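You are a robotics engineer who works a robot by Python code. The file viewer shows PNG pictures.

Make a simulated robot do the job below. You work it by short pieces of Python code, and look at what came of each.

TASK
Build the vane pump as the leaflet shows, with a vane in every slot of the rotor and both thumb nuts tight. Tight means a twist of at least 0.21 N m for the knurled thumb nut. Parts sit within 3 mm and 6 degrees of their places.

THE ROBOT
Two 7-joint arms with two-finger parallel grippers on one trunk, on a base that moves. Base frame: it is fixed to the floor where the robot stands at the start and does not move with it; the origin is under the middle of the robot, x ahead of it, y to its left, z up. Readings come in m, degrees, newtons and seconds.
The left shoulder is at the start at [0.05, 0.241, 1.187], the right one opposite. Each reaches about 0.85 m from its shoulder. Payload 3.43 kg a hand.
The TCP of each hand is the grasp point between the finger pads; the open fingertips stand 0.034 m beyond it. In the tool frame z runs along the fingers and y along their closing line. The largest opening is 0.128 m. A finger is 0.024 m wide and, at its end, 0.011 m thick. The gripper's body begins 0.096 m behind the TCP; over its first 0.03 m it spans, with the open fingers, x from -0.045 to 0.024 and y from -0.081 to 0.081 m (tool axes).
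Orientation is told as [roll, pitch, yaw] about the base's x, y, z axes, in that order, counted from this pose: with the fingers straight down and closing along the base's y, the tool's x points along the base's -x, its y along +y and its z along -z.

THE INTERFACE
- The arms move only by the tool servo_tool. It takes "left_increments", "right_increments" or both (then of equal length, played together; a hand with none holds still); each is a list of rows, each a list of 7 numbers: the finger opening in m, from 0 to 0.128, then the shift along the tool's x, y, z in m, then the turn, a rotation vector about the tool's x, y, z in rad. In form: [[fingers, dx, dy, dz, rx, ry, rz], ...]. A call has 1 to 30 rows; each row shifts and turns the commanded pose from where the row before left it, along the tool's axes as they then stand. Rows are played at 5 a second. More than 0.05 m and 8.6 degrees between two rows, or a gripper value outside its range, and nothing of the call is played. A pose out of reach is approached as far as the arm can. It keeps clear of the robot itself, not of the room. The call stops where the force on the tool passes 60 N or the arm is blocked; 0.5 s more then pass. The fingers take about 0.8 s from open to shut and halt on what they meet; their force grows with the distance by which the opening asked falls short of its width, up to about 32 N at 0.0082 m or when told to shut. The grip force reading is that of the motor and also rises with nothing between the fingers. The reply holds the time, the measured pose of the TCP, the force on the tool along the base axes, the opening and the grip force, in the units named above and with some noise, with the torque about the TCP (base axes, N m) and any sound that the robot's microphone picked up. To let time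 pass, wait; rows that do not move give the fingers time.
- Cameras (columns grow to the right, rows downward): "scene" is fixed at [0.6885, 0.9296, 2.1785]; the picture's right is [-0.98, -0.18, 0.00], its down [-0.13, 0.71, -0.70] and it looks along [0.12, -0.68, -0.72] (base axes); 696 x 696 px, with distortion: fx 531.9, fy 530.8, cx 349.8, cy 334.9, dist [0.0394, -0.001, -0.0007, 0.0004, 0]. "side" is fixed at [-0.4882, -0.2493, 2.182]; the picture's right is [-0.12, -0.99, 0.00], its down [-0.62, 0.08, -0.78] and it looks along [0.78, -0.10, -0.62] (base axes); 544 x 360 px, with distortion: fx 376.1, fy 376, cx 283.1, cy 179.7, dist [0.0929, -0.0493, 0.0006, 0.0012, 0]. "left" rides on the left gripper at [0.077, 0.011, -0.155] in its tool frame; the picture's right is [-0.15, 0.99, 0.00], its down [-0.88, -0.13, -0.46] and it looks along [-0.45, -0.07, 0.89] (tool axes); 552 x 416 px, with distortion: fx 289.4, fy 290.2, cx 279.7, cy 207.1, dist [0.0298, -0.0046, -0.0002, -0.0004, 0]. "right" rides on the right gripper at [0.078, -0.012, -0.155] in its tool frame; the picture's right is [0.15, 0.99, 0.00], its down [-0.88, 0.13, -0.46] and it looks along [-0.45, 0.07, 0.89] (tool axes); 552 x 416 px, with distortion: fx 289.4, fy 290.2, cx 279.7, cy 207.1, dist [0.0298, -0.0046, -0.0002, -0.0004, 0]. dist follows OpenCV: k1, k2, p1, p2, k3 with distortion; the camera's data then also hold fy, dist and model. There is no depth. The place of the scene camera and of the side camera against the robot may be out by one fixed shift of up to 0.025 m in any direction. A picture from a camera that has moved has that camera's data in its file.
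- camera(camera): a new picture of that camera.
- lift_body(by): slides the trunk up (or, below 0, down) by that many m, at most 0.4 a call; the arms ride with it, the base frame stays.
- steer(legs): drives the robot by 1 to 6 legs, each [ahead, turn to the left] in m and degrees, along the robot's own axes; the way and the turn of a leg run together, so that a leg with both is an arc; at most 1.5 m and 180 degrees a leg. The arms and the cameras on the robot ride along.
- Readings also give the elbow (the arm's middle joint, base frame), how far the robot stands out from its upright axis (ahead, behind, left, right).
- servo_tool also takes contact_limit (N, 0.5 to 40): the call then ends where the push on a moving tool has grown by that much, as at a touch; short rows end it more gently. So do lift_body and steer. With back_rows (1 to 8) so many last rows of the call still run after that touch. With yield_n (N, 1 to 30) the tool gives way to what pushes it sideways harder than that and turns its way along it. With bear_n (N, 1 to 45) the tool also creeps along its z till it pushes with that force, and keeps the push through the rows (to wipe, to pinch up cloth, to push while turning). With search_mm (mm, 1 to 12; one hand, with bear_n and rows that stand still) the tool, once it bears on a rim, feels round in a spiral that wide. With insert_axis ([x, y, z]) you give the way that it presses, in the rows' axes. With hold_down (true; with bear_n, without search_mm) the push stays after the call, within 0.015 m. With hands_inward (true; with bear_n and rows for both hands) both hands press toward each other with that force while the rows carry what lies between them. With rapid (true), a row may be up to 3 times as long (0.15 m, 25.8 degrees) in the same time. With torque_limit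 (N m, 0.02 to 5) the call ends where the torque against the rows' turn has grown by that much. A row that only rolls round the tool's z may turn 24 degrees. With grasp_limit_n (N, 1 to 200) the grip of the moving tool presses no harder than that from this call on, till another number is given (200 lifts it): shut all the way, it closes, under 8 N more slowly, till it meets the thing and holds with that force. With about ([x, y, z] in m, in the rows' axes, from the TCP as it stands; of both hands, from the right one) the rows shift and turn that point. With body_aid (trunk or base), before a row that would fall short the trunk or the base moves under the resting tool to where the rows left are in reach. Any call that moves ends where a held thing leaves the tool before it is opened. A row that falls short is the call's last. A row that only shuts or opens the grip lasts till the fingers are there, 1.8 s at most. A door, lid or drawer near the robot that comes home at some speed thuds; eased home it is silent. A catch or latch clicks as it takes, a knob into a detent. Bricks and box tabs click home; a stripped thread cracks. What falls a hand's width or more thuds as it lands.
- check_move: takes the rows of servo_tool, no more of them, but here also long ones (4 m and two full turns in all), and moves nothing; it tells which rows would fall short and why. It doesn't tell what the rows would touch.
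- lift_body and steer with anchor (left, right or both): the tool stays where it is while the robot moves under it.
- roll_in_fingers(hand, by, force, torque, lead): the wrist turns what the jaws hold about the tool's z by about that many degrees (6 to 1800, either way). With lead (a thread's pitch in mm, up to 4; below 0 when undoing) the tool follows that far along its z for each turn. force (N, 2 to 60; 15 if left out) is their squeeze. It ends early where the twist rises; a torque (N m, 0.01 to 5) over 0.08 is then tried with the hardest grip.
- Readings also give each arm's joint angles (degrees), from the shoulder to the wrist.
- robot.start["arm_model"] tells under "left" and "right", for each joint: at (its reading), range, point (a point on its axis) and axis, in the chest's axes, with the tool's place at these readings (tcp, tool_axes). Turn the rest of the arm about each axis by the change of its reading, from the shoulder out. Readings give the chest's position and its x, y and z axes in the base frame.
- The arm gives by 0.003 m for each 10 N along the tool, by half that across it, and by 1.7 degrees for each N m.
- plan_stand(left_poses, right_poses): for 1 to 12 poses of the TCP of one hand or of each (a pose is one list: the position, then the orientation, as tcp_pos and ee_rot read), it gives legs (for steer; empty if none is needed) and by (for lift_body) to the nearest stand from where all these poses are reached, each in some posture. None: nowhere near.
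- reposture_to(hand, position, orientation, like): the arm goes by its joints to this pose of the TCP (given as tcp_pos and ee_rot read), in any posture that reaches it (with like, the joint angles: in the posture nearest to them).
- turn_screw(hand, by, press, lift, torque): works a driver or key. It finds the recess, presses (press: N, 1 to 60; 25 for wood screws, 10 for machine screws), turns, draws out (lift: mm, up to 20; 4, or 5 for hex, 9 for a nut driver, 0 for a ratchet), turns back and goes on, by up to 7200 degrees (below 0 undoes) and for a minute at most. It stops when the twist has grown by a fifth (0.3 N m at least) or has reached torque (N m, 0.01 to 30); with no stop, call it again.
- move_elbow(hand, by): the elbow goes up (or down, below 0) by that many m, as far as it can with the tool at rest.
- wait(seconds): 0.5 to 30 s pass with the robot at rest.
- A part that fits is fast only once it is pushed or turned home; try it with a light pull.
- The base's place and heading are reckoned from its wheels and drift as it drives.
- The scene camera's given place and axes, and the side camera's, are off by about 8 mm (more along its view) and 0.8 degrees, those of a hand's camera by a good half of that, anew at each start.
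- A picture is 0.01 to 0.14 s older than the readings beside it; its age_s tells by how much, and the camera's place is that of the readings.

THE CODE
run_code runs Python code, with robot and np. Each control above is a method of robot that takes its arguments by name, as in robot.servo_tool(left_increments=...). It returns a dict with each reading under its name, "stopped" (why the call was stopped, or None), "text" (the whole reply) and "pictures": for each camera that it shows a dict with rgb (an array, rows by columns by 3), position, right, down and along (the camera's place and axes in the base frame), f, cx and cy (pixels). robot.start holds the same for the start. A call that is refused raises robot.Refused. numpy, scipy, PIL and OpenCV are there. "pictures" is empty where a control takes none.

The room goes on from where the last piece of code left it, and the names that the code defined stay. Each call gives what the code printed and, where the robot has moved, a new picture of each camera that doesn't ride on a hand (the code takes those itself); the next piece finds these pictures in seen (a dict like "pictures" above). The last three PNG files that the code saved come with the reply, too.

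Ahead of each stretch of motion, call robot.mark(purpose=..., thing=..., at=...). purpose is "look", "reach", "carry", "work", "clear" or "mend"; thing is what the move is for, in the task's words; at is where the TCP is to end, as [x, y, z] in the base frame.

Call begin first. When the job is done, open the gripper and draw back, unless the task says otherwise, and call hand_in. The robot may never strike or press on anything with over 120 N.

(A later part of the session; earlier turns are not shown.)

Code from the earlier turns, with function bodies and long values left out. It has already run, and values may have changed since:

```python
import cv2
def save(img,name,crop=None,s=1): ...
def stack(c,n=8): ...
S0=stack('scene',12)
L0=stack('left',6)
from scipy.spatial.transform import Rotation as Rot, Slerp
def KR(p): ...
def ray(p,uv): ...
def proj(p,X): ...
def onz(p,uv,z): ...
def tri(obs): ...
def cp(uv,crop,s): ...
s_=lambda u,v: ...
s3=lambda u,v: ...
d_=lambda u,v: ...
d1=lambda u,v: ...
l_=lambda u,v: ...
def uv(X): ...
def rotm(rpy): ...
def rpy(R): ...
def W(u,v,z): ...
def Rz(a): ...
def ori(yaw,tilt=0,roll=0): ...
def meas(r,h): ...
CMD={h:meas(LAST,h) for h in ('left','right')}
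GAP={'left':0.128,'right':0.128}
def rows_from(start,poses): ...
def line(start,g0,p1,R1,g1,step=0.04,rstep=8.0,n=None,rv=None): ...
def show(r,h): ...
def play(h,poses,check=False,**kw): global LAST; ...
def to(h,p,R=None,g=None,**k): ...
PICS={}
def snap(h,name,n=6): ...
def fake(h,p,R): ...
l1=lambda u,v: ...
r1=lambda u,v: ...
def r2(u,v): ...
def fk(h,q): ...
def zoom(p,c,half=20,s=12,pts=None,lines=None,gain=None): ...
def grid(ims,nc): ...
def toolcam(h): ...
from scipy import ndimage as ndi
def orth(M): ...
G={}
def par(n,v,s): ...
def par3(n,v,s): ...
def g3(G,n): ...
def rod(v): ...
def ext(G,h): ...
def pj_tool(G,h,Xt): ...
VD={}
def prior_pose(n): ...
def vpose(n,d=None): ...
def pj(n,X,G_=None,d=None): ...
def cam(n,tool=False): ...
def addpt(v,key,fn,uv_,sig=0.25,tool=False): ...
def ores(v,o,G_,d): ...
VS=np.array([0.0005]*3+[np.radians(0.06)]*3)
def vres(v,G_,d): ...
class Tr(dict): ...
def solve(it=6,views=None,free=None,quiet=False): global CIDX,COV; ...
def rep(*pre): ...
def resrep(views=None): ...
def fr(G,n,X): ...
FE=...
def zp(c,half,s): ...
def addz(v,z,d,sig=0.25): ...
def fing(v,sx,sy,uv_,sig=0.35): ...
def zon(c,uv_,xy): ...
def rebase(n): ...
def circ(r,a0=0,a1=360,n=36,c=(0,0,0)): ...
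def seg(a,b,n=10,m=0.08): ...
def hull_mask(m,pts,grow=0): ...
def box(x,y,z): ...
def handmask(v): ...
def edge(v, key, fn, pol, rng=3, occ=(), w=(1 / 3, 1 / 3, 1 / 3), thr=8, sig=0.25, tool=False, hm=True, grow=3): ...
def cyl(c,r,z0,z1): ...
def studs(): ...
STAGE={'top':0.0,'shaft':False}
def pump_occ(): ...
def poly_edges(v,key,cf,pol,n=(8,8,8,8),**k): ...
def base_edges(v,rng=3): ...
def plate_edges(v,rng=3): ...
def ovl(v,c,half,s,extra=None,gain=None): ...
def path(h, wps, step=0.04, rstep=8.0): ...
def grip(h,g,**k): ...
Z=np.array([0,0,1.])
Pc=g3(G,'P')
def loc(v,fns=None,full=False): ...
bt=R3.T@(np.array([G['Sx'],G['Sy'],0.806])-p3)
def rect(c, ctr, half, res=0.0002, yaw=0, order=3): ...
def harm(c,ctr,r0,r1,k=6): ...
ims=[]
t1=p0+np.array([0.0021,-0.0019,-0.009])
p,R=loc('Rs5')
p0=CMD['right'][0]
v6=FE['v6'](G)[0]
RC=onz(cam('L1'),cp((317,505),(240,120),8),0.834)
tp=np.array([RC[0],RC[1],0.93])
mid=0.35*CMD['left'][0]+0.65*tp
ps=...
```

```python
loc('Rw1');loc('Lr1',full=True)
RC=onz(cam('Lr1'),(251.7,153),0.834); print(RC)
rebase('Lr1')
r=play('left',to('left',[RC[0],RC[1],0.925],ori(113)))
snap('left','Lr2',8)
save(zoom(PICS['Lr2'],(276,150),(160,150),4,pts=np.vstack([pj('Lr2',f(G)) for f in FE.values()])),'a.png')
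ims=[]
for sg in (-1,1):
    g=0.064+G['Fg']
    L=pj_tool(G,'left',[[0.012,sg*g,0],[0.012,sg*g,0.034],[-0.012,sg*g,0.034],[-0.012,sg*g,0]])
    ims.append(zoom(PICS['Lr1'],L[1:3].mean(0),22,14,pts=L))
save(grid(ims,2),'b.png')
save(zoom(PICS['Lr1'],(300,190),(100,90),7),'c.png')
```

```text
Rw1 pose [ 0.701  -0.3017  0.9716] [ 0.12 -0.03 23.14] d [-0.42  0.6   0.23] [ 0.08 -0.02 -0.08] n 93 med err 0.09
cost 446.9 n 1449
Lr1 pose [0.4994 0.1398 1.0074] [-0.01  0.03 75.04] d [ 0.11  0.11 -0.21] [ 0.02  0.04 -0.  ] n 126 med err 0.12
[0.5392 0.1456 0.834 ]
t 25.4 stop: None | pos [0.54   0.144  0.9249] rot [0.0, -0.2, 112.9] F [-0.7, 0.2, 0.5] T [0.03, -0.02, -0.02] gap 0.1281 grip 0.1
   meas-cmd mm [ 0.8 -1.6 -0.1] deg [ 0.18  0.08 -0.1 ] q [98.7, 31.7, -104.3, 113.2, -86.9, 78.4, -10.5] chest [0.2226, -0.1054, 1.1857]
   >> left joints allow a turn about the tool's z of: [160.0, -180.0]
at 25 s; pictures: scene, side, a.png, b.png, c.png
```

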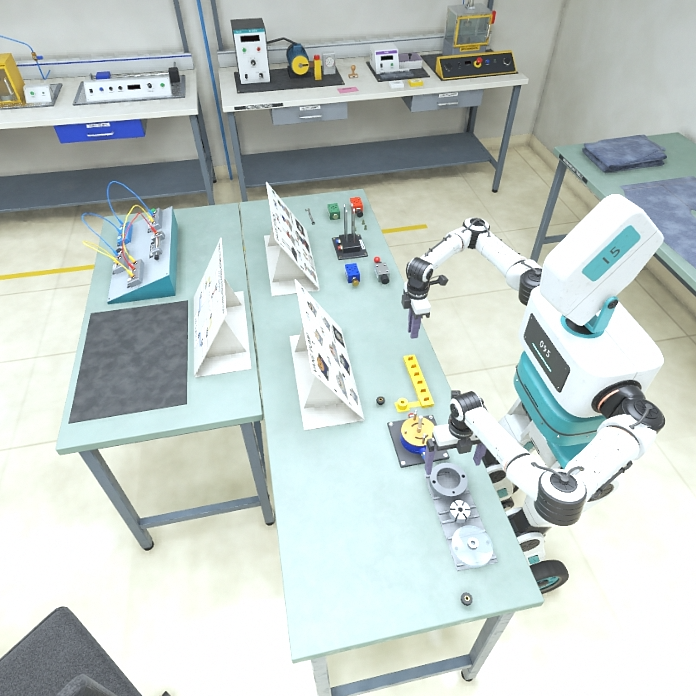

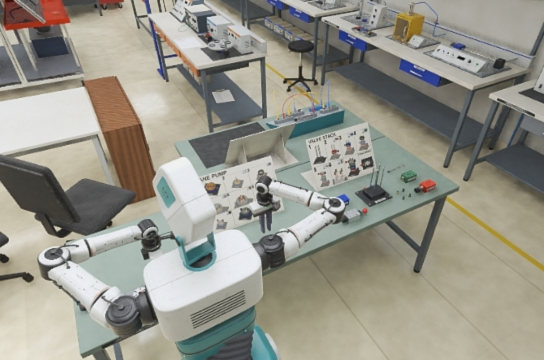

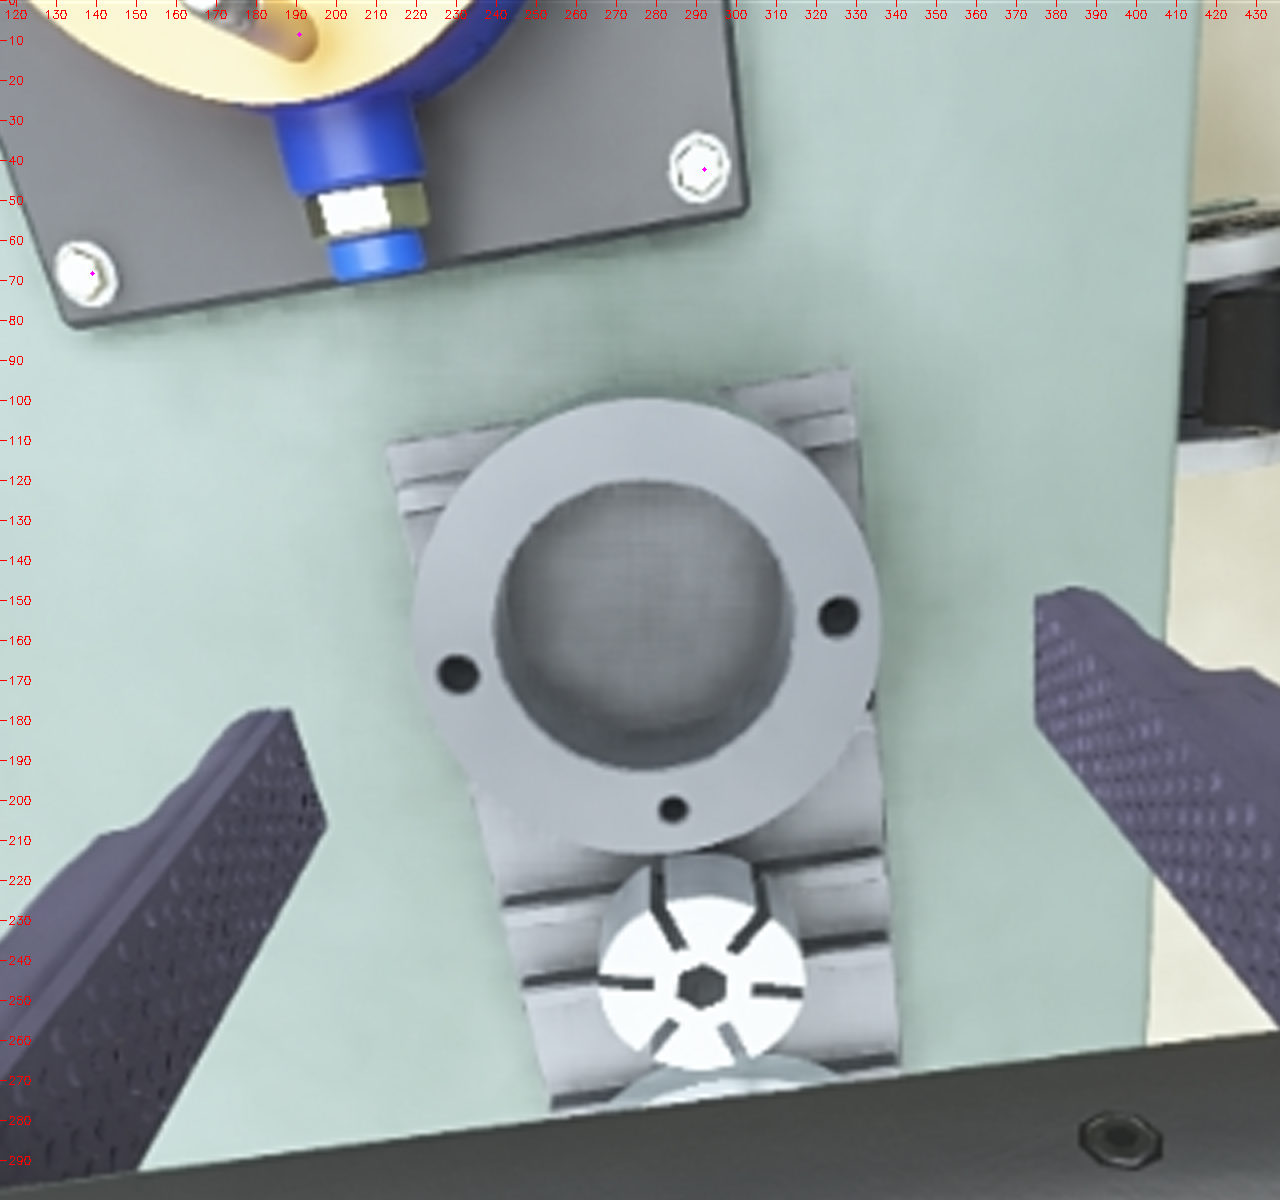

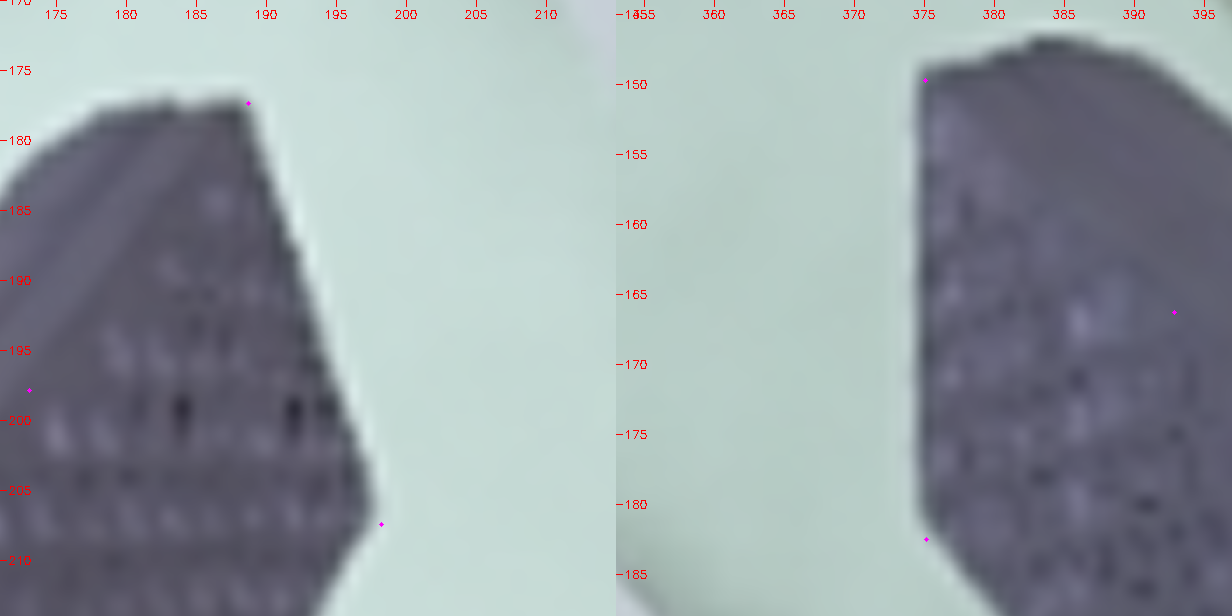

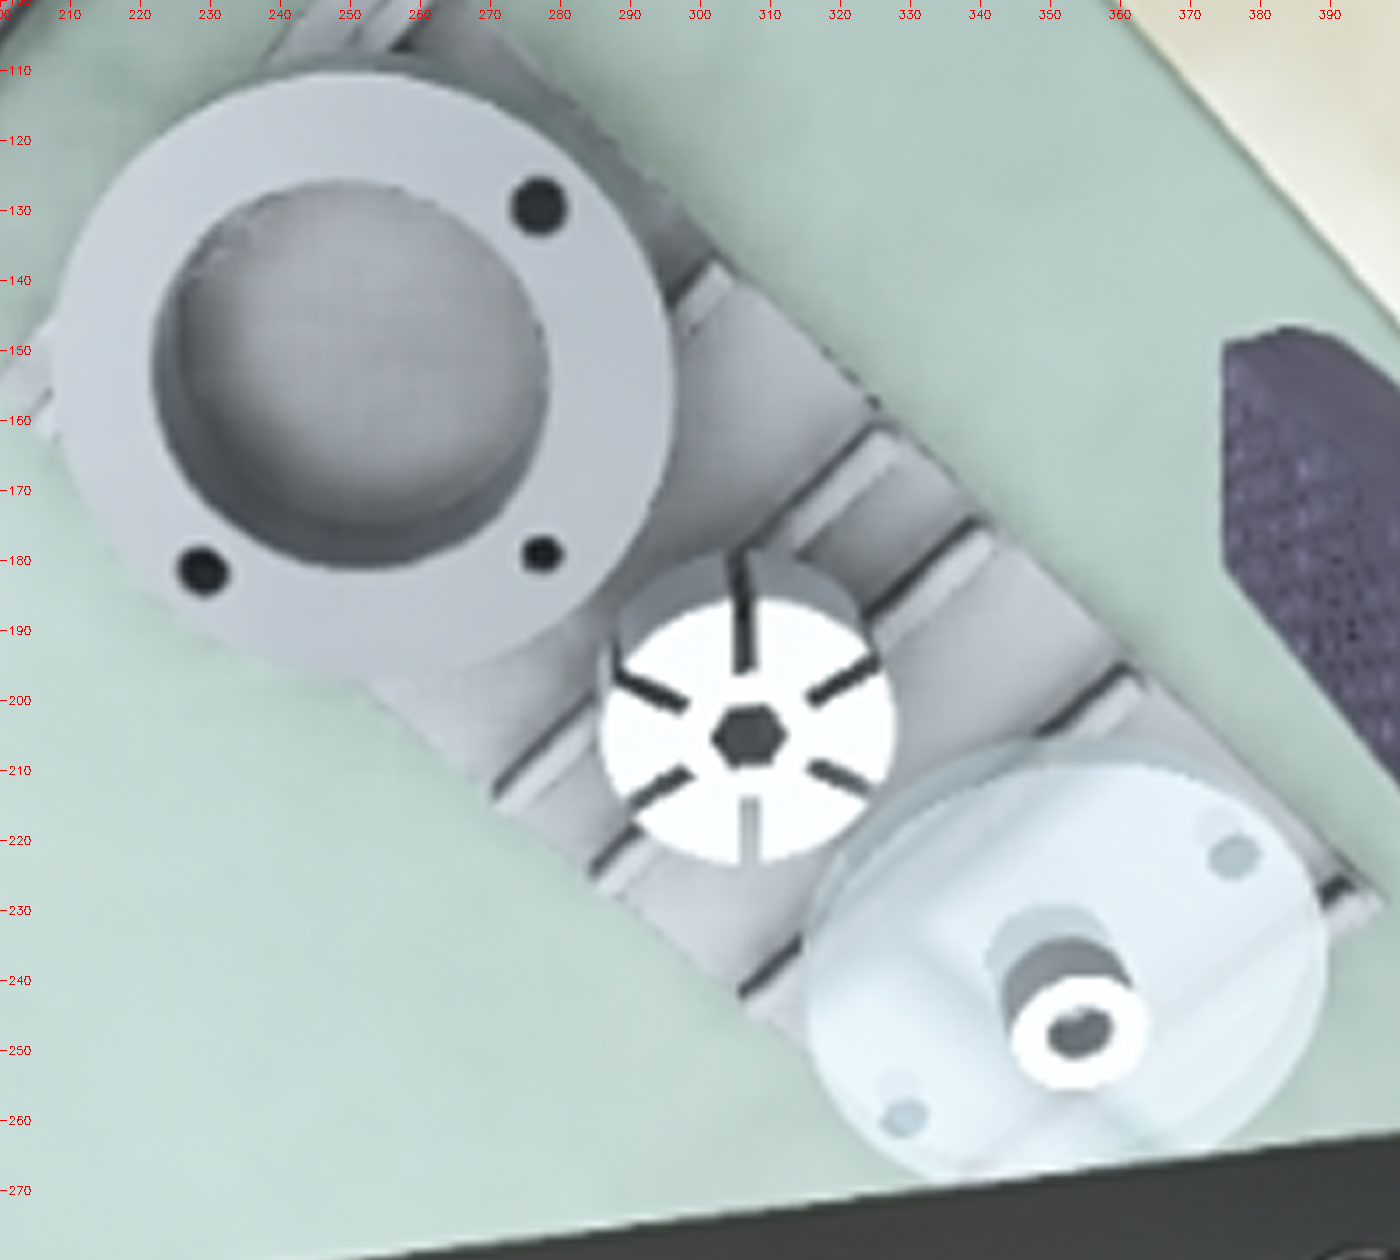

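```python
fing('Lr1',1,-1,(188.8,176.9));fing('Lr1',-1,-1,(197.9,206.4));fing('Lr1',1,1,(374.6,148.7));fing('Lr1',-1,1,(374.6,181))
addz('Lr2',zp((276,150),(160,150),4),dict(scNL=(699,167),scFL=(85,273)))
par3('R',[0.5392,0.1456,0.834],0.02);par('Ryaw',np.radians(113),0.2);par('RR',0.052,0.002);par('Ri',0.033,0.003);par('Re',-0.003,0.003);par('Rh',0.0046,0.002);par('Rh2',0.0037,0.002)
par3('O',[0.504,0.232,0.834],0.02);par('Oyaw',np.radians(9.7),0.2);par('OR',0.027,0.003);par('Os',0.0017,0.001);par('Oi',0.012,0.003);par('Oa',0.0062,0.002)
par3('C',[0.47,0.31,0.84],0.03);par('Cyaw',np.radians(113),0.3);par('Cbr',0.013,0.003);par('Chr',0.006,0.002);par('Cbh',0.016,0.01);par('Ct',0.008,0.005)
def ring_edges(v,rng=3,F=None,tool=False,occ=(),holes=True,tag='r'):
    F=F or (lambda G,X:fr(G,'R',X)); k=dict(tool=tool,occ=occ,grow=2)
    edge(v,tag+'I',lambda G:F(G,circ(G['Ri'],n=36,c=(G['Re'],0,0))),1,rng,thr=14,**k)
    edge(v,tag+'O',lambda G:F(G,circ(G['RR'],n=40)),-1,min(rng,2),thr=14,sig=0.35,**k)
    if holes:
        for s in (-1,1): edge(v,tag+'H%d'%s,lambda G,s=s:F(G,circ(G['Rh'],n=12,c=(0,s*G['Pd'],0))),1,rng,thr=20,**k)
    edge(v,tag+'D',lambda G:F(G,circ(G['Rh2'],n=12,c=(G['Pdow'],0,0))),1,rng,thr=20,**k)
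def rotor_edges(v,rng=2,F=None,tool=False,occ=(),hexa=True,slots=range(6),tag='o'):
    F=F or (lambda G,X:fr(G,'O',X)); k=dict(tool=tool,occ=occ,thr=18,grow=2)
    for i in range(6):
        Q=Rz(60*i).T
        edge(v,tag+'R%d'%i,lambda G,Q=Q:F(G,circ(G['OR'],12,48,5)@Q),-1,rng,**k)
        if i in slots:
            edge(v,tag+'Sa%d'%i,lambda G,Q=Q:F(G,seg((G['Oi']+.001,-G['Os'],0),(G['OR']-.001,-G['Os'],0),5,.1)@Q),1,min(rng,2),**k)
            edge(v,tag+'Sb%d'%i,lambda G,Q=Q:F(G,seg((G['OR']-.001,G['Os'],0),(G['Oi']+.001,G['Os'],0),5,.1)@Q),1,min(rng,2),**k)
            edge(v,tag+'Se%d'%i,lambda G,Q=Q:F(G,seg((G['Oi'],.0003,0),(G['Oi'],-.0003,0),2,0)@Q),1,min(rng,2),sig=.4,**k)
        if hexa: edge(v,tag+'H%d'%i,lambda G,Q=Q:F(G,seg((G['Oa'],-.0015,0),(G['Oa'],.0015,0),3,0)@Q),1,min(rng,2),**k)
FE.update(rL=lambda G:fr(G,'R',[0,G['Pd'],0]),rR=lambda G:fr(G,'R',[0,-G['Pd'],0]),rD_=lambda G:fr(G,'R',[G['Pdow'],0,0]),O=lambda G:g3(G,'O'),C=lambda G:g3(G,'C'),
          cL=lambda G:fr(G,'C',[0,G['Pd'],-G['Cbh']]),cR=lambda G:fr(G,'C',[0,-G['Pd'],-G['Cbh']]))
addz('Lr2',zp((276,150),(160,150),4),dict(rL=(838,616),rR=(458,674),rD_=(673,809),O=(701,987)))
addz('Lr1',zp((300,190),(100,90),7),dict(rL=(539,206),rR=(203,571),rD_=(542,553),O=(749,736),C=(1080,1033),cL=(1234,857),cR=(904,1118)))
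addz('L1',lambda u,v:cp((u,v),(240,120),8),dict(rL=(289,327),rR=(344,685),rD_=(502,488),O=(737,457),cL=(1150,185,.8)))
solve(5)
for rng in (3,2):
    for v in ('L1','Lr1','Lr2'): ring_edges(v,rng); 
    for v in ('Lr1','Lr2'): rotor_edges(v,2)
    plate_edges('Lr2',2)
    edge('Lr1','cB',lambda G:fr(G,'C',circ(G['Cbr'],n=24)),-1,2,thr=12); edge('Lr1','cH',lambda G:fr(G,'C',circ(G['Chr'],n=16)),1,2,thr=25)
    solve(3)
rep('left','right');rep('P');rep('R','O','C','F','N');
for v in ('L1','Lr1','Lr2'): print(v,np.round(VD[v][:3]*1000,2),np.round(np.degrees(VD[v][3:]),2))
p,R=vpose('Lr2');print(p,rpy(R))
save(ovl('Lr2',(280,185),(80,95),6),'a.png')
```

```text
cost 455.4 n 1499
cost 638.9 n 2072
cost 639.7 n 2073
left_tx=-2.22±0.32  left_ty=3.64±0.35  left_tz=-2.08±0.79  left_rx=-0.30±0.09  left_ry=-0.08±0.06  left_rz=-0.36±0.05  left_f=1.02±1.78  left_cx=-0.22±0.34  left_cy=-0.35±0.44  right_tx=-4.10±0.28  right_ty=-1.18±0.33  right_tz=-10.06±0.88  right_rx=0.57±0.09  right_ry=-0.39±0.05  right_rz=0.46±0.05  right_f=-0.16±2.18  right_cx=-0.28±0.35  right_cy=-0.38±0.54
Px=640.21±0.27  Py=17.86±0.27  Pz=853.29±0.74  Pyaw=22.90±0.05  Pzb=-43.70±0.14  Psx=65.07±0.12  Psy=70.01±0.11  Psx0=-0.01±0.13  Pl0=-72.33±0.11  Pl1=-59.83±0.10  Plw=28.12±0.04  Pd=43.03±0.05  Pdx=0.11±0.09  Ph=44.95±0.13  Pdow=41.01±0.09  Pdowh=11.51±0.26  PR=52.11±0.06  PRx=0.04±0.05  Pa0=24.54±0.04  Pa1=29.86±0.04  Pax=-2.52±0.07  Phr=6.52±0.04  Pstr=3.01±0.02
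N1x=772.39±0.67  N1y=-104.20±1.03  N1z=820.44±1.76  Fg=0.96±0.15  Fw=11.85±0.09  Fz=34.08±0.39  Rx=540.96±0.29  Ry=149.84±0.35  Rz=834.70±0.78  Ryaw=112.92±0.07  RR=52.10±0.08  Ri=33.26±0.05  Re=-3.03±0.06  Rh=4.46±0.04  Rh2=3.36±0.05  Ox=504.96±0.34  Oy=234.74±0.46  Oz=835.45±0.85  Oyaw=9.98±0.10  OR=26.81±0.07  Os=1.96±0.03  Oi=12.75±0.10  Oa=6.21±0.05  Cx=468.95±0.42  Cy=319.98±1.39  Cz=837.77±1.90  Cyaw=112.78±0.38  Cbr=13.21±0.11  Chr=6.01±0.10  Cbh=14.39±0.43
L1 [-0.31  0.04  0.35] [-0.05 -0.01  0.03]
Lr1 [ 0.4  -0.03 -0.5 ] [0.01 0.02 0.01]
Lr2 [-0.39 -0.28 -0.21] [-0.01  0.02 -0.02]
[0.5392 0.1435 0.9255] [  0.0397  -0.1761 112.9184]
at 25 s; pictures: a.png
```

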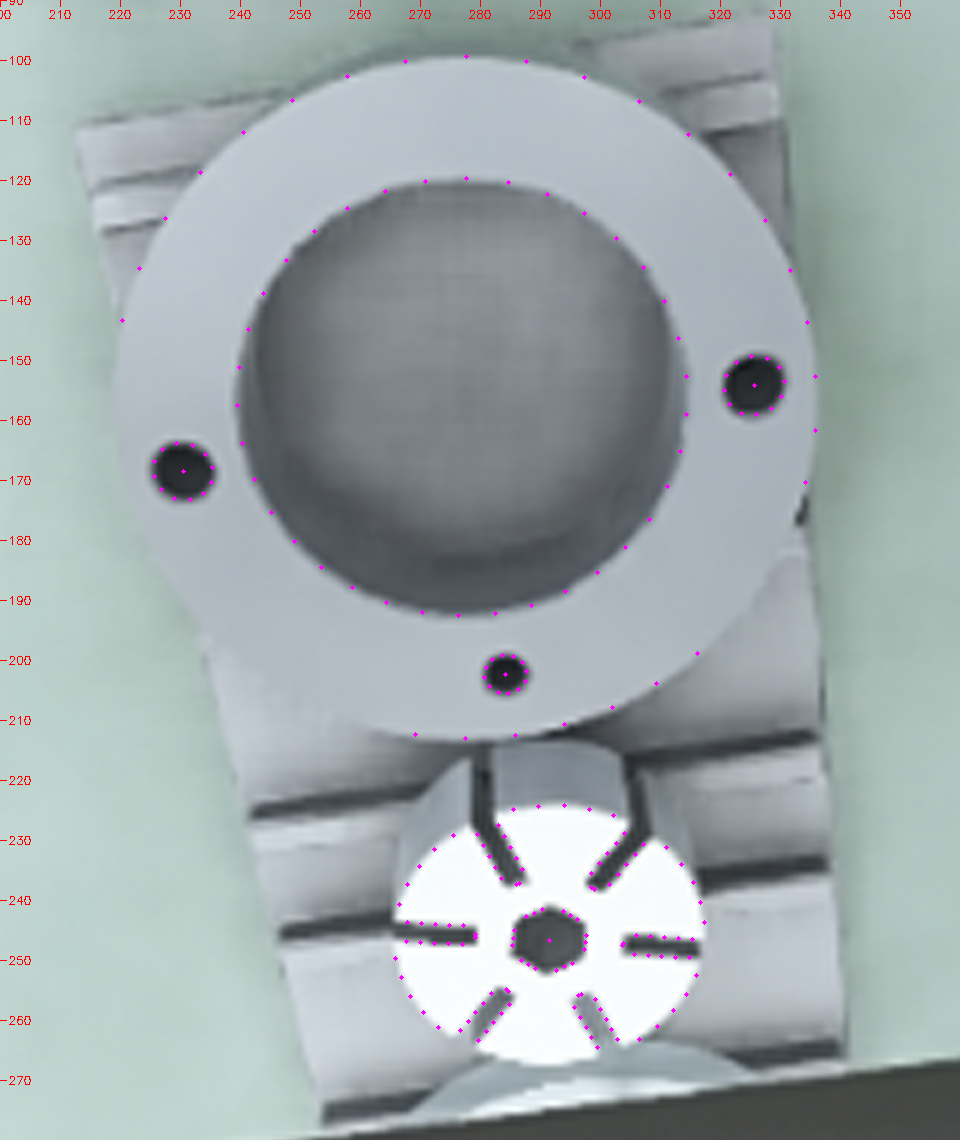

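```python
c=cam('Lr2'); O=g3(G,'O'); dv=c['position']-O; dv[2]=0; dv/=np.linalg.norm(dv)
print('rotor bottom',zon(c,(291,213.3),O+dv*G['OR']))
RC=g3(G,'R'); dv=c['position']-RC; dv[2]=0; dv/=np.linalg.norm(dv)
print('ring bottom',zon(c,(277.5,182.7),fr(G,'R',[G['Re'],0,0])[0]-dv*G['Ri']))
rebase('Lr2'); tp=RC+Z*(0.034-0.017)
r=play('left',path('left',[(tp+Z*0.03,ori(112.9),None,0.025),(tp,None,None,0.015)]))
snap('left','Lr3',8); p,R=loc('Lr3',[ring_edges,plate_edges]); e=R.T@(RC-p); print('ring in tool',e)
if abs(e[1])<0.0015 and abs(e[0])<0.003:
    r=play('left',[(0.116,*CMD['left']),(0.108,*CMD['left']),(0.09,*CMD['left'])])
    snap('left','Lr4',8); p,R=loc('Lr4',[ring_edges]); print('ring in tool',R.T@(RC-p))
    save(ovl('Lr4',(276,150),(160,150),3),'a.png')
```

```text
rotor bottom [0.5116 0.2086 0.8129]
ring bottom [0.5337 0.1792 0.8104]
t 26.7 stop: None | pos [0.5424 0.1505 0.8506] rot [-0.2, 0.3, 112.8] F [0.1, -0.3, 0.5] T [-0.03, 0.02, 0.04] gap 0.1281 grip 0.1
   meas-cmd mm [ 1.4  0.7 -1.1] deg [-0.2 -0.3 -0.1] q [91.5, 31.0, -110.1, 110.2, -95.7, 71.1, -10.9] chest [0.222, -0.1063, 1.185]
   >> left joints allow a turn about the tool's z of: [160.0, -180.0]
Lr3 pose [0.5406 0.1505 0.8512] [ -0.11   0.3  112.86] d [-1.58  0.17 -0.22] [-0.03 -0.01 -0.01] n 101 med err 0.23
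ring in tool [ 0.0007 -0.0001  0.0165]
t 28.0 stop: None | pos [0.5423 0.1505 0.8505] rot [-0.1, 0.3, 112.8] F [-0.9, -0.3, -0.3] T [0.04, -0.25, -0.01] gap 0.1036 grip 31.9
   meas-cmd mm [ 1.3  0.7 -1.2] deg [-0.24 -0.21 -0.1 ] q [91.5, 31.0, -110.1, 110.2, -95.6, 71.1, -11.0] chest [0.2222, -0.1064, 1.185]
   >> left joints allow a turn about the tool's z of: [160.0, -180.0]
Lr4 pose [0.5404 0.1506 0.8514] [ -0.02   0.35 112.86] d [-1.66  0.35 -0.  ] [-0.06 -0.02 -0.01] n 86 med err 0.27
ring in tool [ 0.0008 -0.0002  0.0167]
at 28 s; pictures: scene, side, a.png
```

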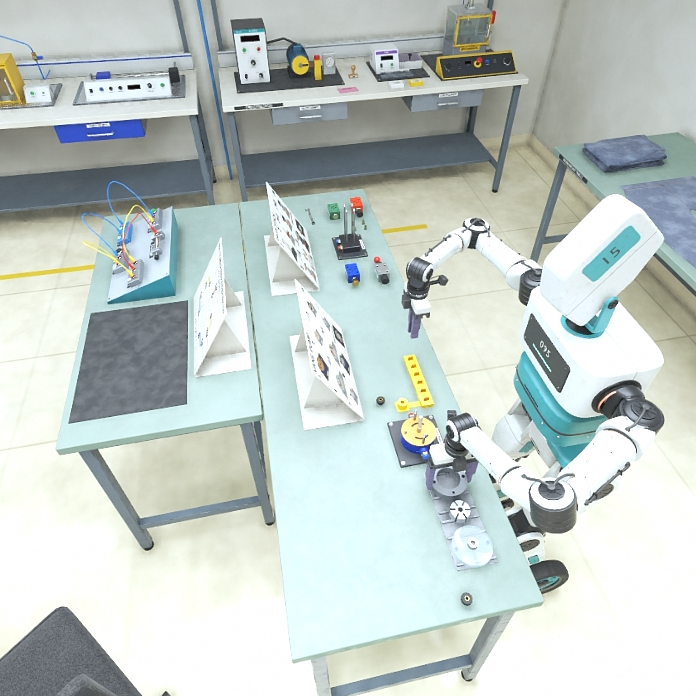

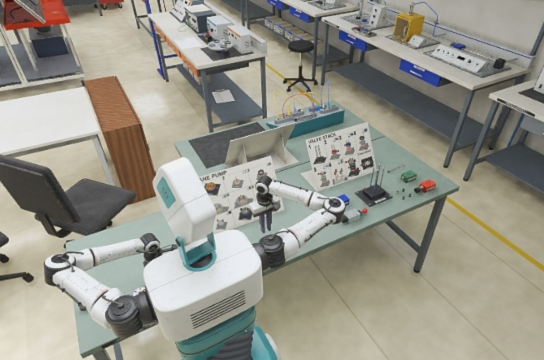

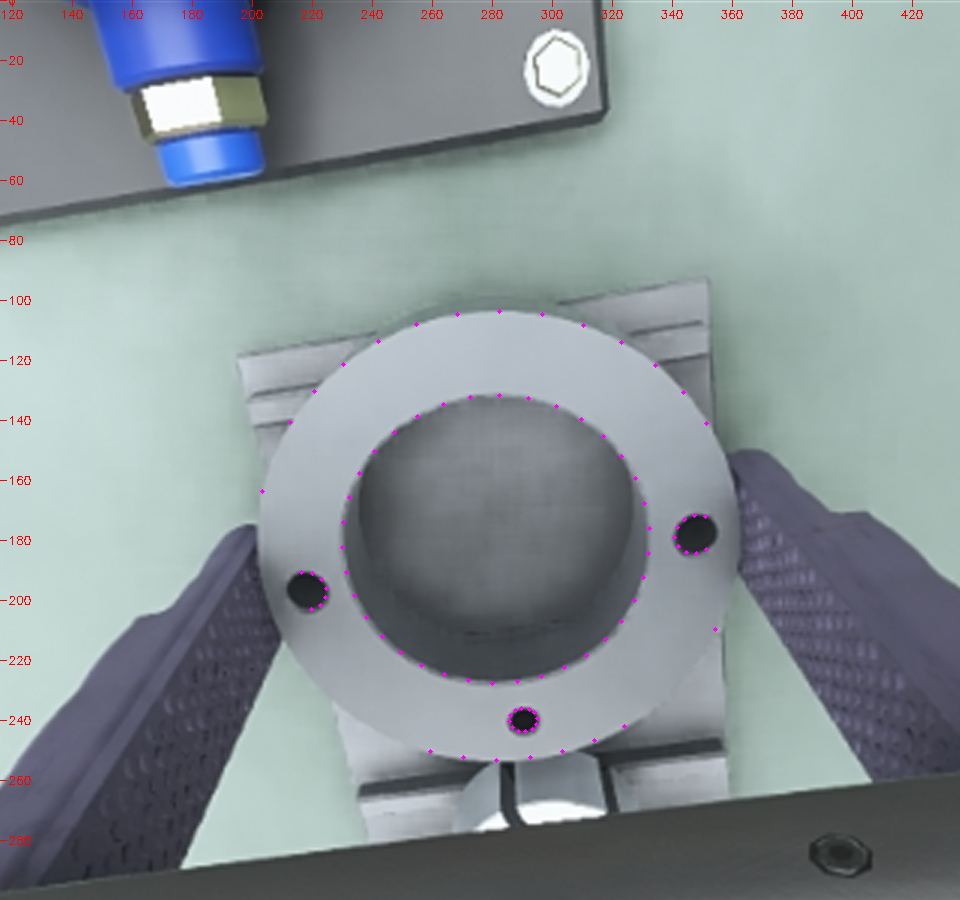

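```python
def arc(h,p1,R1,zc,g1=None,up=0.02,down=0.02,rad=0.04,step=0.035,rstep=8.2,fine=0.012,rv=None,g_at=(0,1),r_at=(0,1),start=None,g0=None):
    # straight up by `up`, rounded transit at height zc, straight down the last `down`; turning and finger change spread over the transit
    p0,R0=start or CMD[h]; g0=GAP[h] if g0 is None else g0; g1=g0 if g1 is None else g1; p1=np.array(p1,float)
    a=p0+Z*up; b=p1+Z*down; A=np.r_[p0[:2],max(zc,a[2])]; B=np.r_[p1[:2],max(zc,b[2])]
    d=B-A; L=np.linalg.norm(d); k=min(rad,L/2)/max(L,1e-9); t=np.linspace(0,1,30)[:,None]
    bz=lambda x,y,z:(1-t)**2*x+2*t*(1-t)*y+t*t*z
    pts=np.vstack([bz(a,A,A+d*k),bz(B-d*k,B,b)]); s=np.r_[0,np.cumsum(np.linalg.norm(np.diff(pts,axis=0),axis=1)+1e-9)]
    if rv is None: rv=Rot.from_matrix(R1@R0.T).as_rotvec()
    n=max(int(np.ceil(s[-1]/step)),int(np.ceil(np.degrees(np.linalg.norm(rv))/rstep/(r_at[1]-r_at[0]))),1)
    out=line((p0,R0),g0,a,R0,g0,step=fine) if up>0 else []
    for i in range(1,n+1):
        f=i/n; fg=np.clip((f-g_at[0])/(g_at[1]-g_at[0]),0,1); fq=np.clip((f-r_at[0])/(r_at[1]-r_at[0]),0,1)
        out.append((g0+(g1-g0)*fg,np.array([np.interp(f*s[-1],s,pts[:,j]) for j in range(3)]),Rot.from_rotvec(rv*fq).as_matrix()@R0))
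    if down>0: out+=line((b,R1),g1,p1,R1,g1,step=fine)
    return out
for v in ('Lr3','Lr4'): addz(v,zp((276,150),(160,150),3),dict(scNL=(557,68,.4)))
VS[:3]=0.0008; VS[3:]=np.radians(0.08)
solve(3); rep('left','Px','Py','Pz','R')
p,R=vpose('Lr4'); Rt=R.T@Rz(np.degrees(G['Ryaw'])); et=R.T@(g3(G,'R')-p); print(et)
def goal(ctr,yaw,et,Rt):
    R=Rz(yaw)@Rt.T; return np.array(ctr)-R@et,R
Pc=g3(G,'P'); PY=np.degrees(G['Pyaw'])
tp,TR=goal(Pc+Z*(G['Ph']+0.024+0.009),PY,et,Rt)
rebase('Lr4')
robot.mark(purpose='carry',thing='cam ring',at=[tp[0],tp[1],0.894])
ps=arc('left',tp,TR,0.992,up=0.02,down=0.015,rad=0.05)
print(len(ps),[tuple(np.round([np.linalg.norm(q[1][:2]-Pc[:2]),q[1][2]-0.041],3)) for q in ps])
r=play('left',ps)
snap('left','Lr5',10); snap('right','Rw2',8)
save(zoom(PICS['Lr5'],(276,150),(200,150),3,pts=np.vstack([pj('Lr5',f(G)) for f in FE.values()])),'a.png')
```

```text
cost 853.5 n 2276
left_tx=-2.08±0.32  left_ty=3.98±0.35  left_tz=-1.90±0.81  left_rx=-0.40±0.09  left_ry=-0.03±0.07  left_rz=-0.40±0.06  left_f=1.80±1.87  left_cx=-0.30±0.34  left_cy=-0.37±0.42  Px=640.42±0.31  Py=17.76±0.32  Pz=853.35±0.82  Pyaw=22.87±0.06  Pzb=-43.59±0.15  Rx=541.47±0.32  Ry=149.89±0.42  Rz=834.14±0.83  Ryaw=112.88±0.07  RR=52.21±0.09  Ri=33.21±0.05  Re=-3.17±0.04  Rh=4.52±0.02  Rh2=3.38±0.03
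[ 0.0006 -0.0002  0.017 ]
15 [(np.float64(0.166), np.float64(0.82)), (np.float64(0.166), np.float64(0.83)), (np.float64(0.165), np.float64(0.855)), (np.float64(0.163), np.float64(0.88)), (np.float64(0.159), np.float64(0.904)), (np.float64(0.15), np.float64(0.928)), (np.float64(0.134), np.float64(0.946)), (np.float64(0.11), np.float64(0.951)), (np.float64(0.085), np.float64(0.951)), (np.float64(0.06), np.float64(0.951)), (np.float64(0.035), np.float64(0.95)), (np.float64(0.011), np.float64(0.943)), (np.float64(0.001), np.float64(0.922)), (np.float64(0.001), np.float64(0.915)), (np.float64(0.001), np.float64(0.907))]
t 31.5 stop: None | pos [0.6439 0.0195 0.9464] rot [0.4, 0.3, 23.1] F [-0.7, 0.9, -7.8] T [0.01, 0.0, -0.03] gap 0.1036 grip 32.3
   meas-cmd mm [ 2.9  1.3 -1.8] deg [0.42 0.13 0.24] q [96.2, 2.3, -98.0, 82.1, -82.6, 83.7, -101.7] chest [0.2229, -0.1062, 1.1853]
   >> left joints allow a turn about the tool's z of: [70.0, -280.0]
at 31 s; pictures: scene, side, a.png
```

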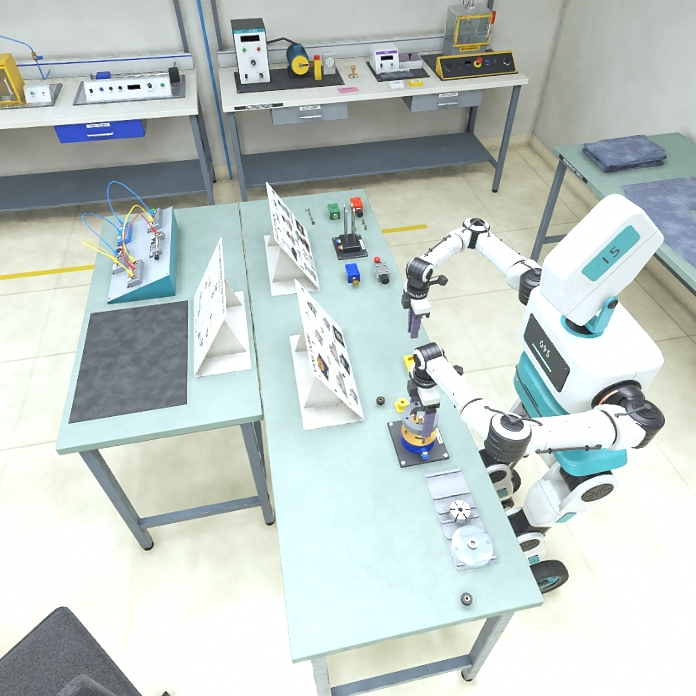

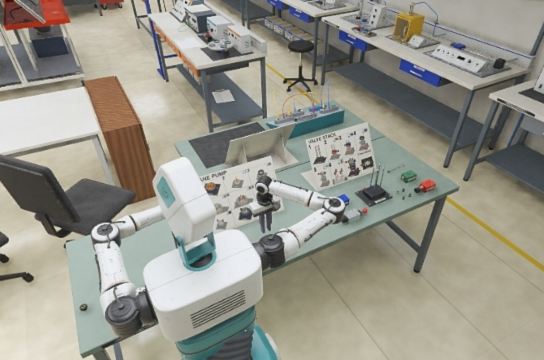

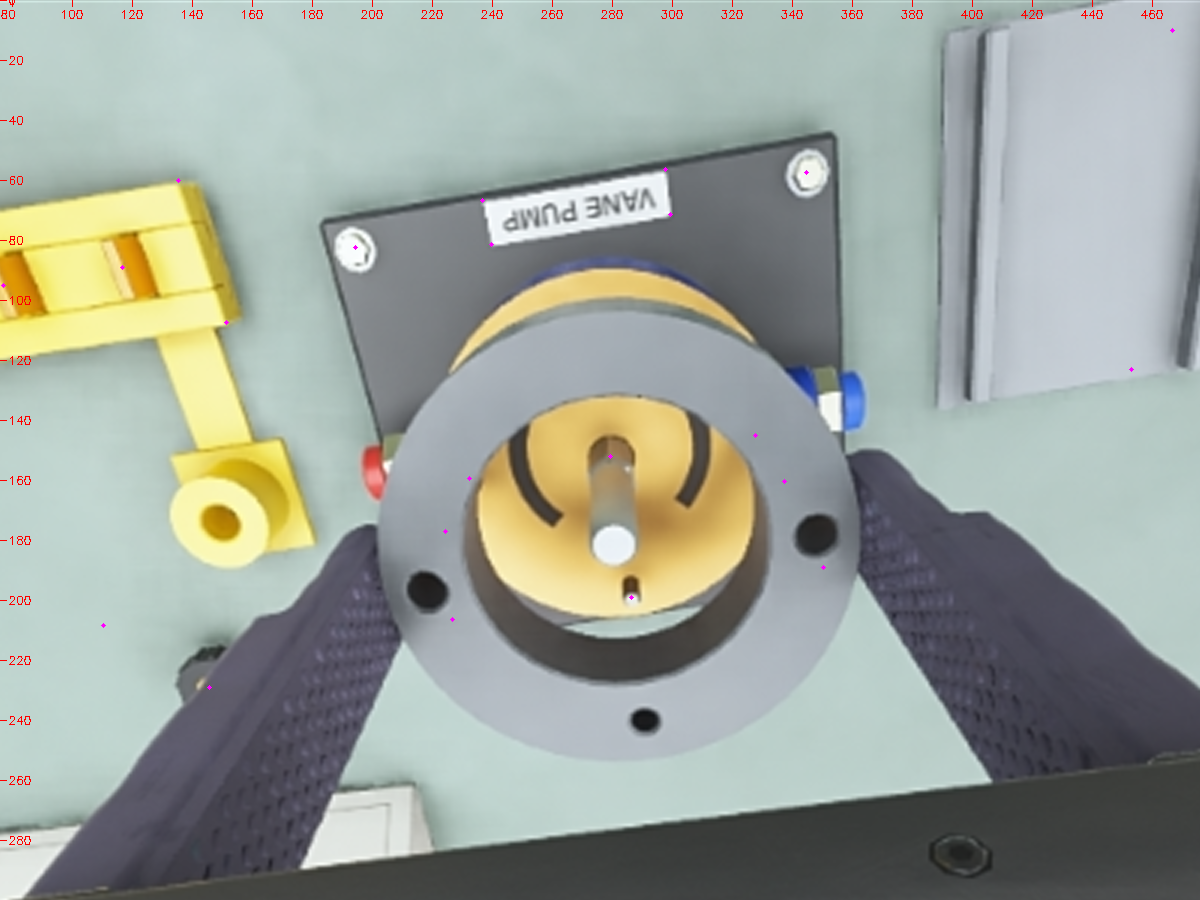

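```python
def inhand(name,et,Rt,st=0.002,sr=(0.3,0.3,2)):
    par3(name+'_t',et,st); par3(name+'_r',[0,0,0],np.radians(sr)); Rt=Rt.copy()
    F=lambda G,X:np.atleast_2d(X)@(rod(g3(G,name+'_r'))@Rt).T+g3(G,name+'_t')
    F.pose=lambda:(g3(G,name+'_t'),rod(g3(G,name+'_r'))@Rt); F.free=[name+a+b for a in ('_t','_r') for b in 'xyz']
    return F
FR=inhand('HR',et,Rt)
ringmask=[FR(G,np.vstack([circ(r_,a,a+15,3,c=(cx,0,z)) for r_,cx in ((0.033,-0.003),(0.0525,0)) for z in (0,-0.024)])) for a in range(0,360,15)]
def held_edges(v,f,**k):
    h=PICS[v].pop('held',[]); f(v,2,tool=True,**k); PICS[v]['held']=h
v='Lr5'; PICS[v]['held']=ringmask
addz(v,zp((276,150),(200,150),3),dict(scNL=(807,173,.4),scNR=(355,249,.4),dow=(631,597,.4)))
loc(v); held_edges(v,ring_edges,F=FR); solve(3)
rep('left','Px','Py','Pz','HR')
def part_err(v,F,ctr,yaw):
    p,R=vpose(v); e,Q=F.pose(); X=p+R@e; Qw=R@Q
    print('tool',p,np.round(rpy(R),2),'part-goal mm',np.round((X-ctr)*1000,2),'rot err deg',np.round(np.degrees(Rot.from_matrix(Qw@Rz(yaw).T).as_rotvec()),2)); return X,Qw
Pc=g3(G,'P'); PY=np.degrees(G['Pyaw'])
part_err(v,FR,Pc+Z*0.024,PY); resrep([v])
save(ovl(v,(276,150),(130,120),4),'a.png')
```

```text
Lr5 pose [0.6424 0.0192 0.947 ] [ 0.42  0.29 23.09] d [-0.43 -0.25 -0.52] [-0.01 -0.01 -0.03] n 94 med err 0.1
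cost 997.9 n 2452
left_tx=-1.97±0.30  left_ty=3.90±0.34  left_tz=-1.90±0.76  left_rx=-0.38±0.08  left_ry=-0.01±0.06  left_rz=-0.40±0.06  left_f=1.94±1.84  left_cx=-0.25±0.33  left_cy=-0.33±0.41  Px=640.45±0.30  Py=17.76±0.30  Pz=853.41±0.76  Pyaw=22.87±0.06  Pzb=-43.59±0.14  HR_tx=0.72±0.27  HR_ty=-0.03±0.14  HR_tz=16.61±0.71  HR_rx=-0.39±0.22  HR_ry=-0.08±0.19  HR_rz=-0.28±0.12
tool [0.6424 0.0192 0.9471] [ 0.43  0.3  23.1 ] part-goal mm [ 1.15  1.2  53.11] rot err deg [0.83 0.22 0.52]
Lr5 d [-0.41 -0.22 -0.43] [-0.   -0.01 -0.02] {'scNL': 0.11, 'scNR': 0.1, 'dow': 0.37, 'eL0': 0.11, 'eL1': 0.15, 'eL2': 0.09, 'eL3': 0.18, 'eK1': 0.1, 'eK2': 0.05, 'eK3': 0.14, 'eR': 0.12, 'eA0-1': 0.09, 'eA1-1': 0.15, 'eA01': 0.13, 'eA11': 0.09, 'rI': 0.57, 'rO': 0.29, 'rH-1': 0.52, 'rH1': 0.51, 'rD': 0.35}
at 31 s; pictures: a.png
```

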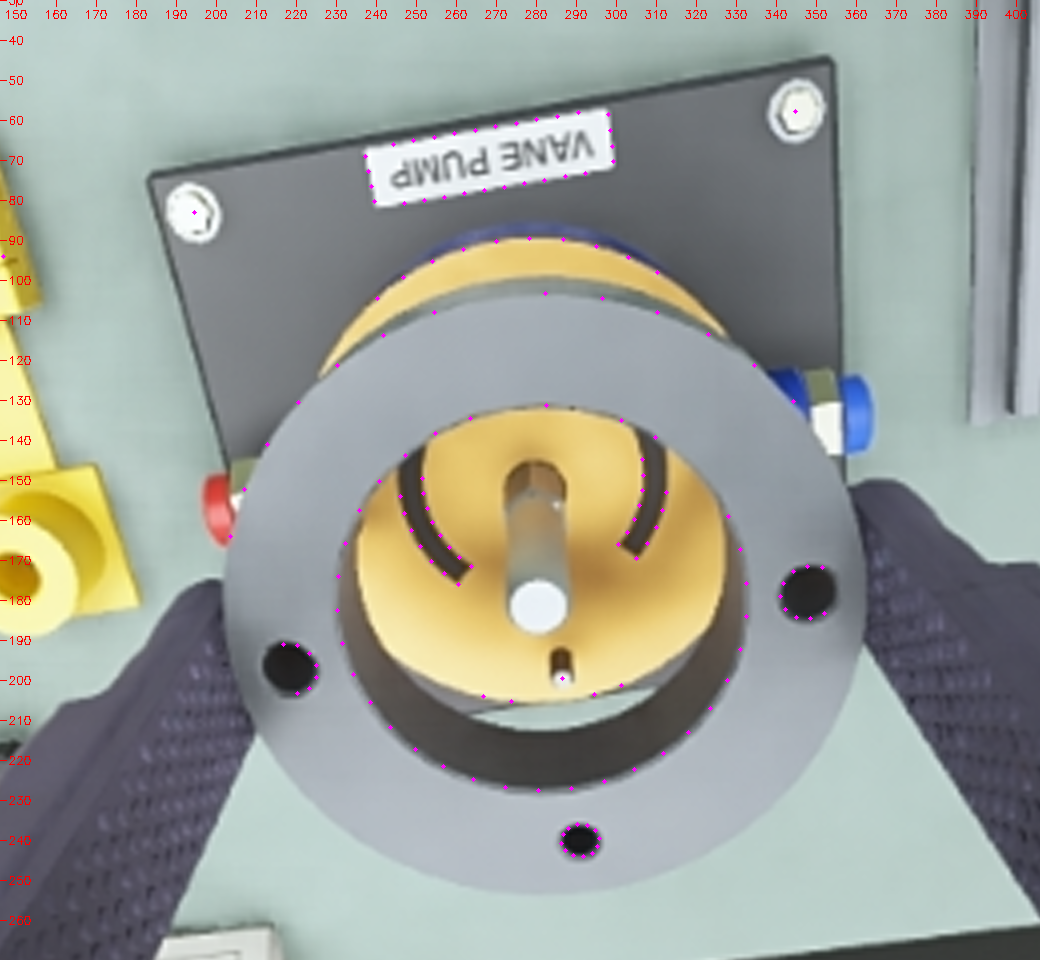

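```python
def blob(p,c,rad,dark=True):
    I=p['rgb'].astype(float).mean(2); yy,xx=np.mgrid[:416,:552]; c=np.array(c,float)
    for _ in range(4):
        d=np.hypot(xx-c[0],yy-c[1]); bg=np.median(I[(d>rad-1)&(d<rad+.5)]); fg=np.median(I[d<2])
        w=np.clip(((I-bg)/(fg-bg)-0.25)*2,0,1)*(d<rad); c=np.array([(w*xx).sum(),(w*yy).sum()])/w.sum()
    return c,np.sqrt(w.sum()/np.pi)
ct=cam('Lr5',True); hs=[blob(PICS['Lr5'],c,r_) for c,r_ in (((218.25,196.75),9.5),((347.75,177.75),9.5),((291,240),7.5))]
X=[onz(ct,h[0],0.0166) for h in hs]; print(hs,X,np.linalg.norm(X[0]-X[1]),(X[0]+X[1])/2)
p,R=vpose('Lr5'); Xw=[p+R@x for x in X]; d=Xw[1]-Xw[0]; yawr=np.degrees(np.arctan2(d[1],d[0]))-90; mid=(Xw[0]+Xw[1])/2; print('yaw',yawr,'mid-P',mid-Pc)
rebase('Lr5')
dR=Rz(PY-yawr)@rod(np.radians([-0.5,-0.17,0])); TR=dR@R; e=(X[0]+X[1])/2
t1=Pc+Z*(G['Ph']+0.024+0.002)-TR@e
if abs(yawr-PY)<0.8 and np.linalg.norm((mid-Pc)[:2])<0.003:
    r=play('left',path('left',[(t1,TR,None,0.0025),(t1-Z*0.01,None,None,0.0025),(t1-Z*0.030,None,None,0.005)]),contact_limit=6)
    v='Lr6';snap('left',v,8);PICS[v]['held']=ringmask;loc(v);part_err(v,FR,Pc+Z*0.024,PY)
    save(ovl(v,(276,160),(110,110),4),'a.png')
```

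```text
[(array([218.053 , 197.0966]), np.float64(6.764102989167859)), (array([348.2603, 178.1715]), np.float64(7.20121879037223)), (array([291.0067, 240.1114]), np.float64(4.450648005782038))] [array([ 0.0007, -0.0431,  0.0166]), array([0.0007, 0.0431, 0.0166]), array([-0.0405,  0.0002,  0.0166])] 0.08620015111678944 [ 0.0007 -0.      0.0166]
yaw 23.109263528263455 mid-P [0.0012 0.0012 0.0771]
t 34.1 stop: None | pos [0.6422 0.0192 0.9107] rot [-0.1, 0.6, 22.6] F [0.1, -0.6, -8.6] T [-0.03, 0.0, 0.03] gap 0.1036 grip 32.1
   meas-cmd mm [ 1.   1.1 -0.2] deg [-0.11  0.24 -0.25] q [92.7, 2.4, -100.3, 82.2, -85.4, 80.2, -101.9] chest [0.2229, -0.1061, 1.1853]
   >> left joints allow a turn about the tool's z of: [70.0, -290.0]
Lr6 pose [0.6414 0.0185 0.9106] [-0.16  0.58 22.62] d [ 0.21 -0.47 -0.17] [-0.03  0.    0.04] n 80 med err 0.12
tool [0.6414 0.0185 0.9106] [-0.16  0.58 22.62] part-goal mm [ 0.16  0.32 16.55] rot err deg [0.18 0.25 0.05]
at 34 s; pictures: scene, side, a.png
```

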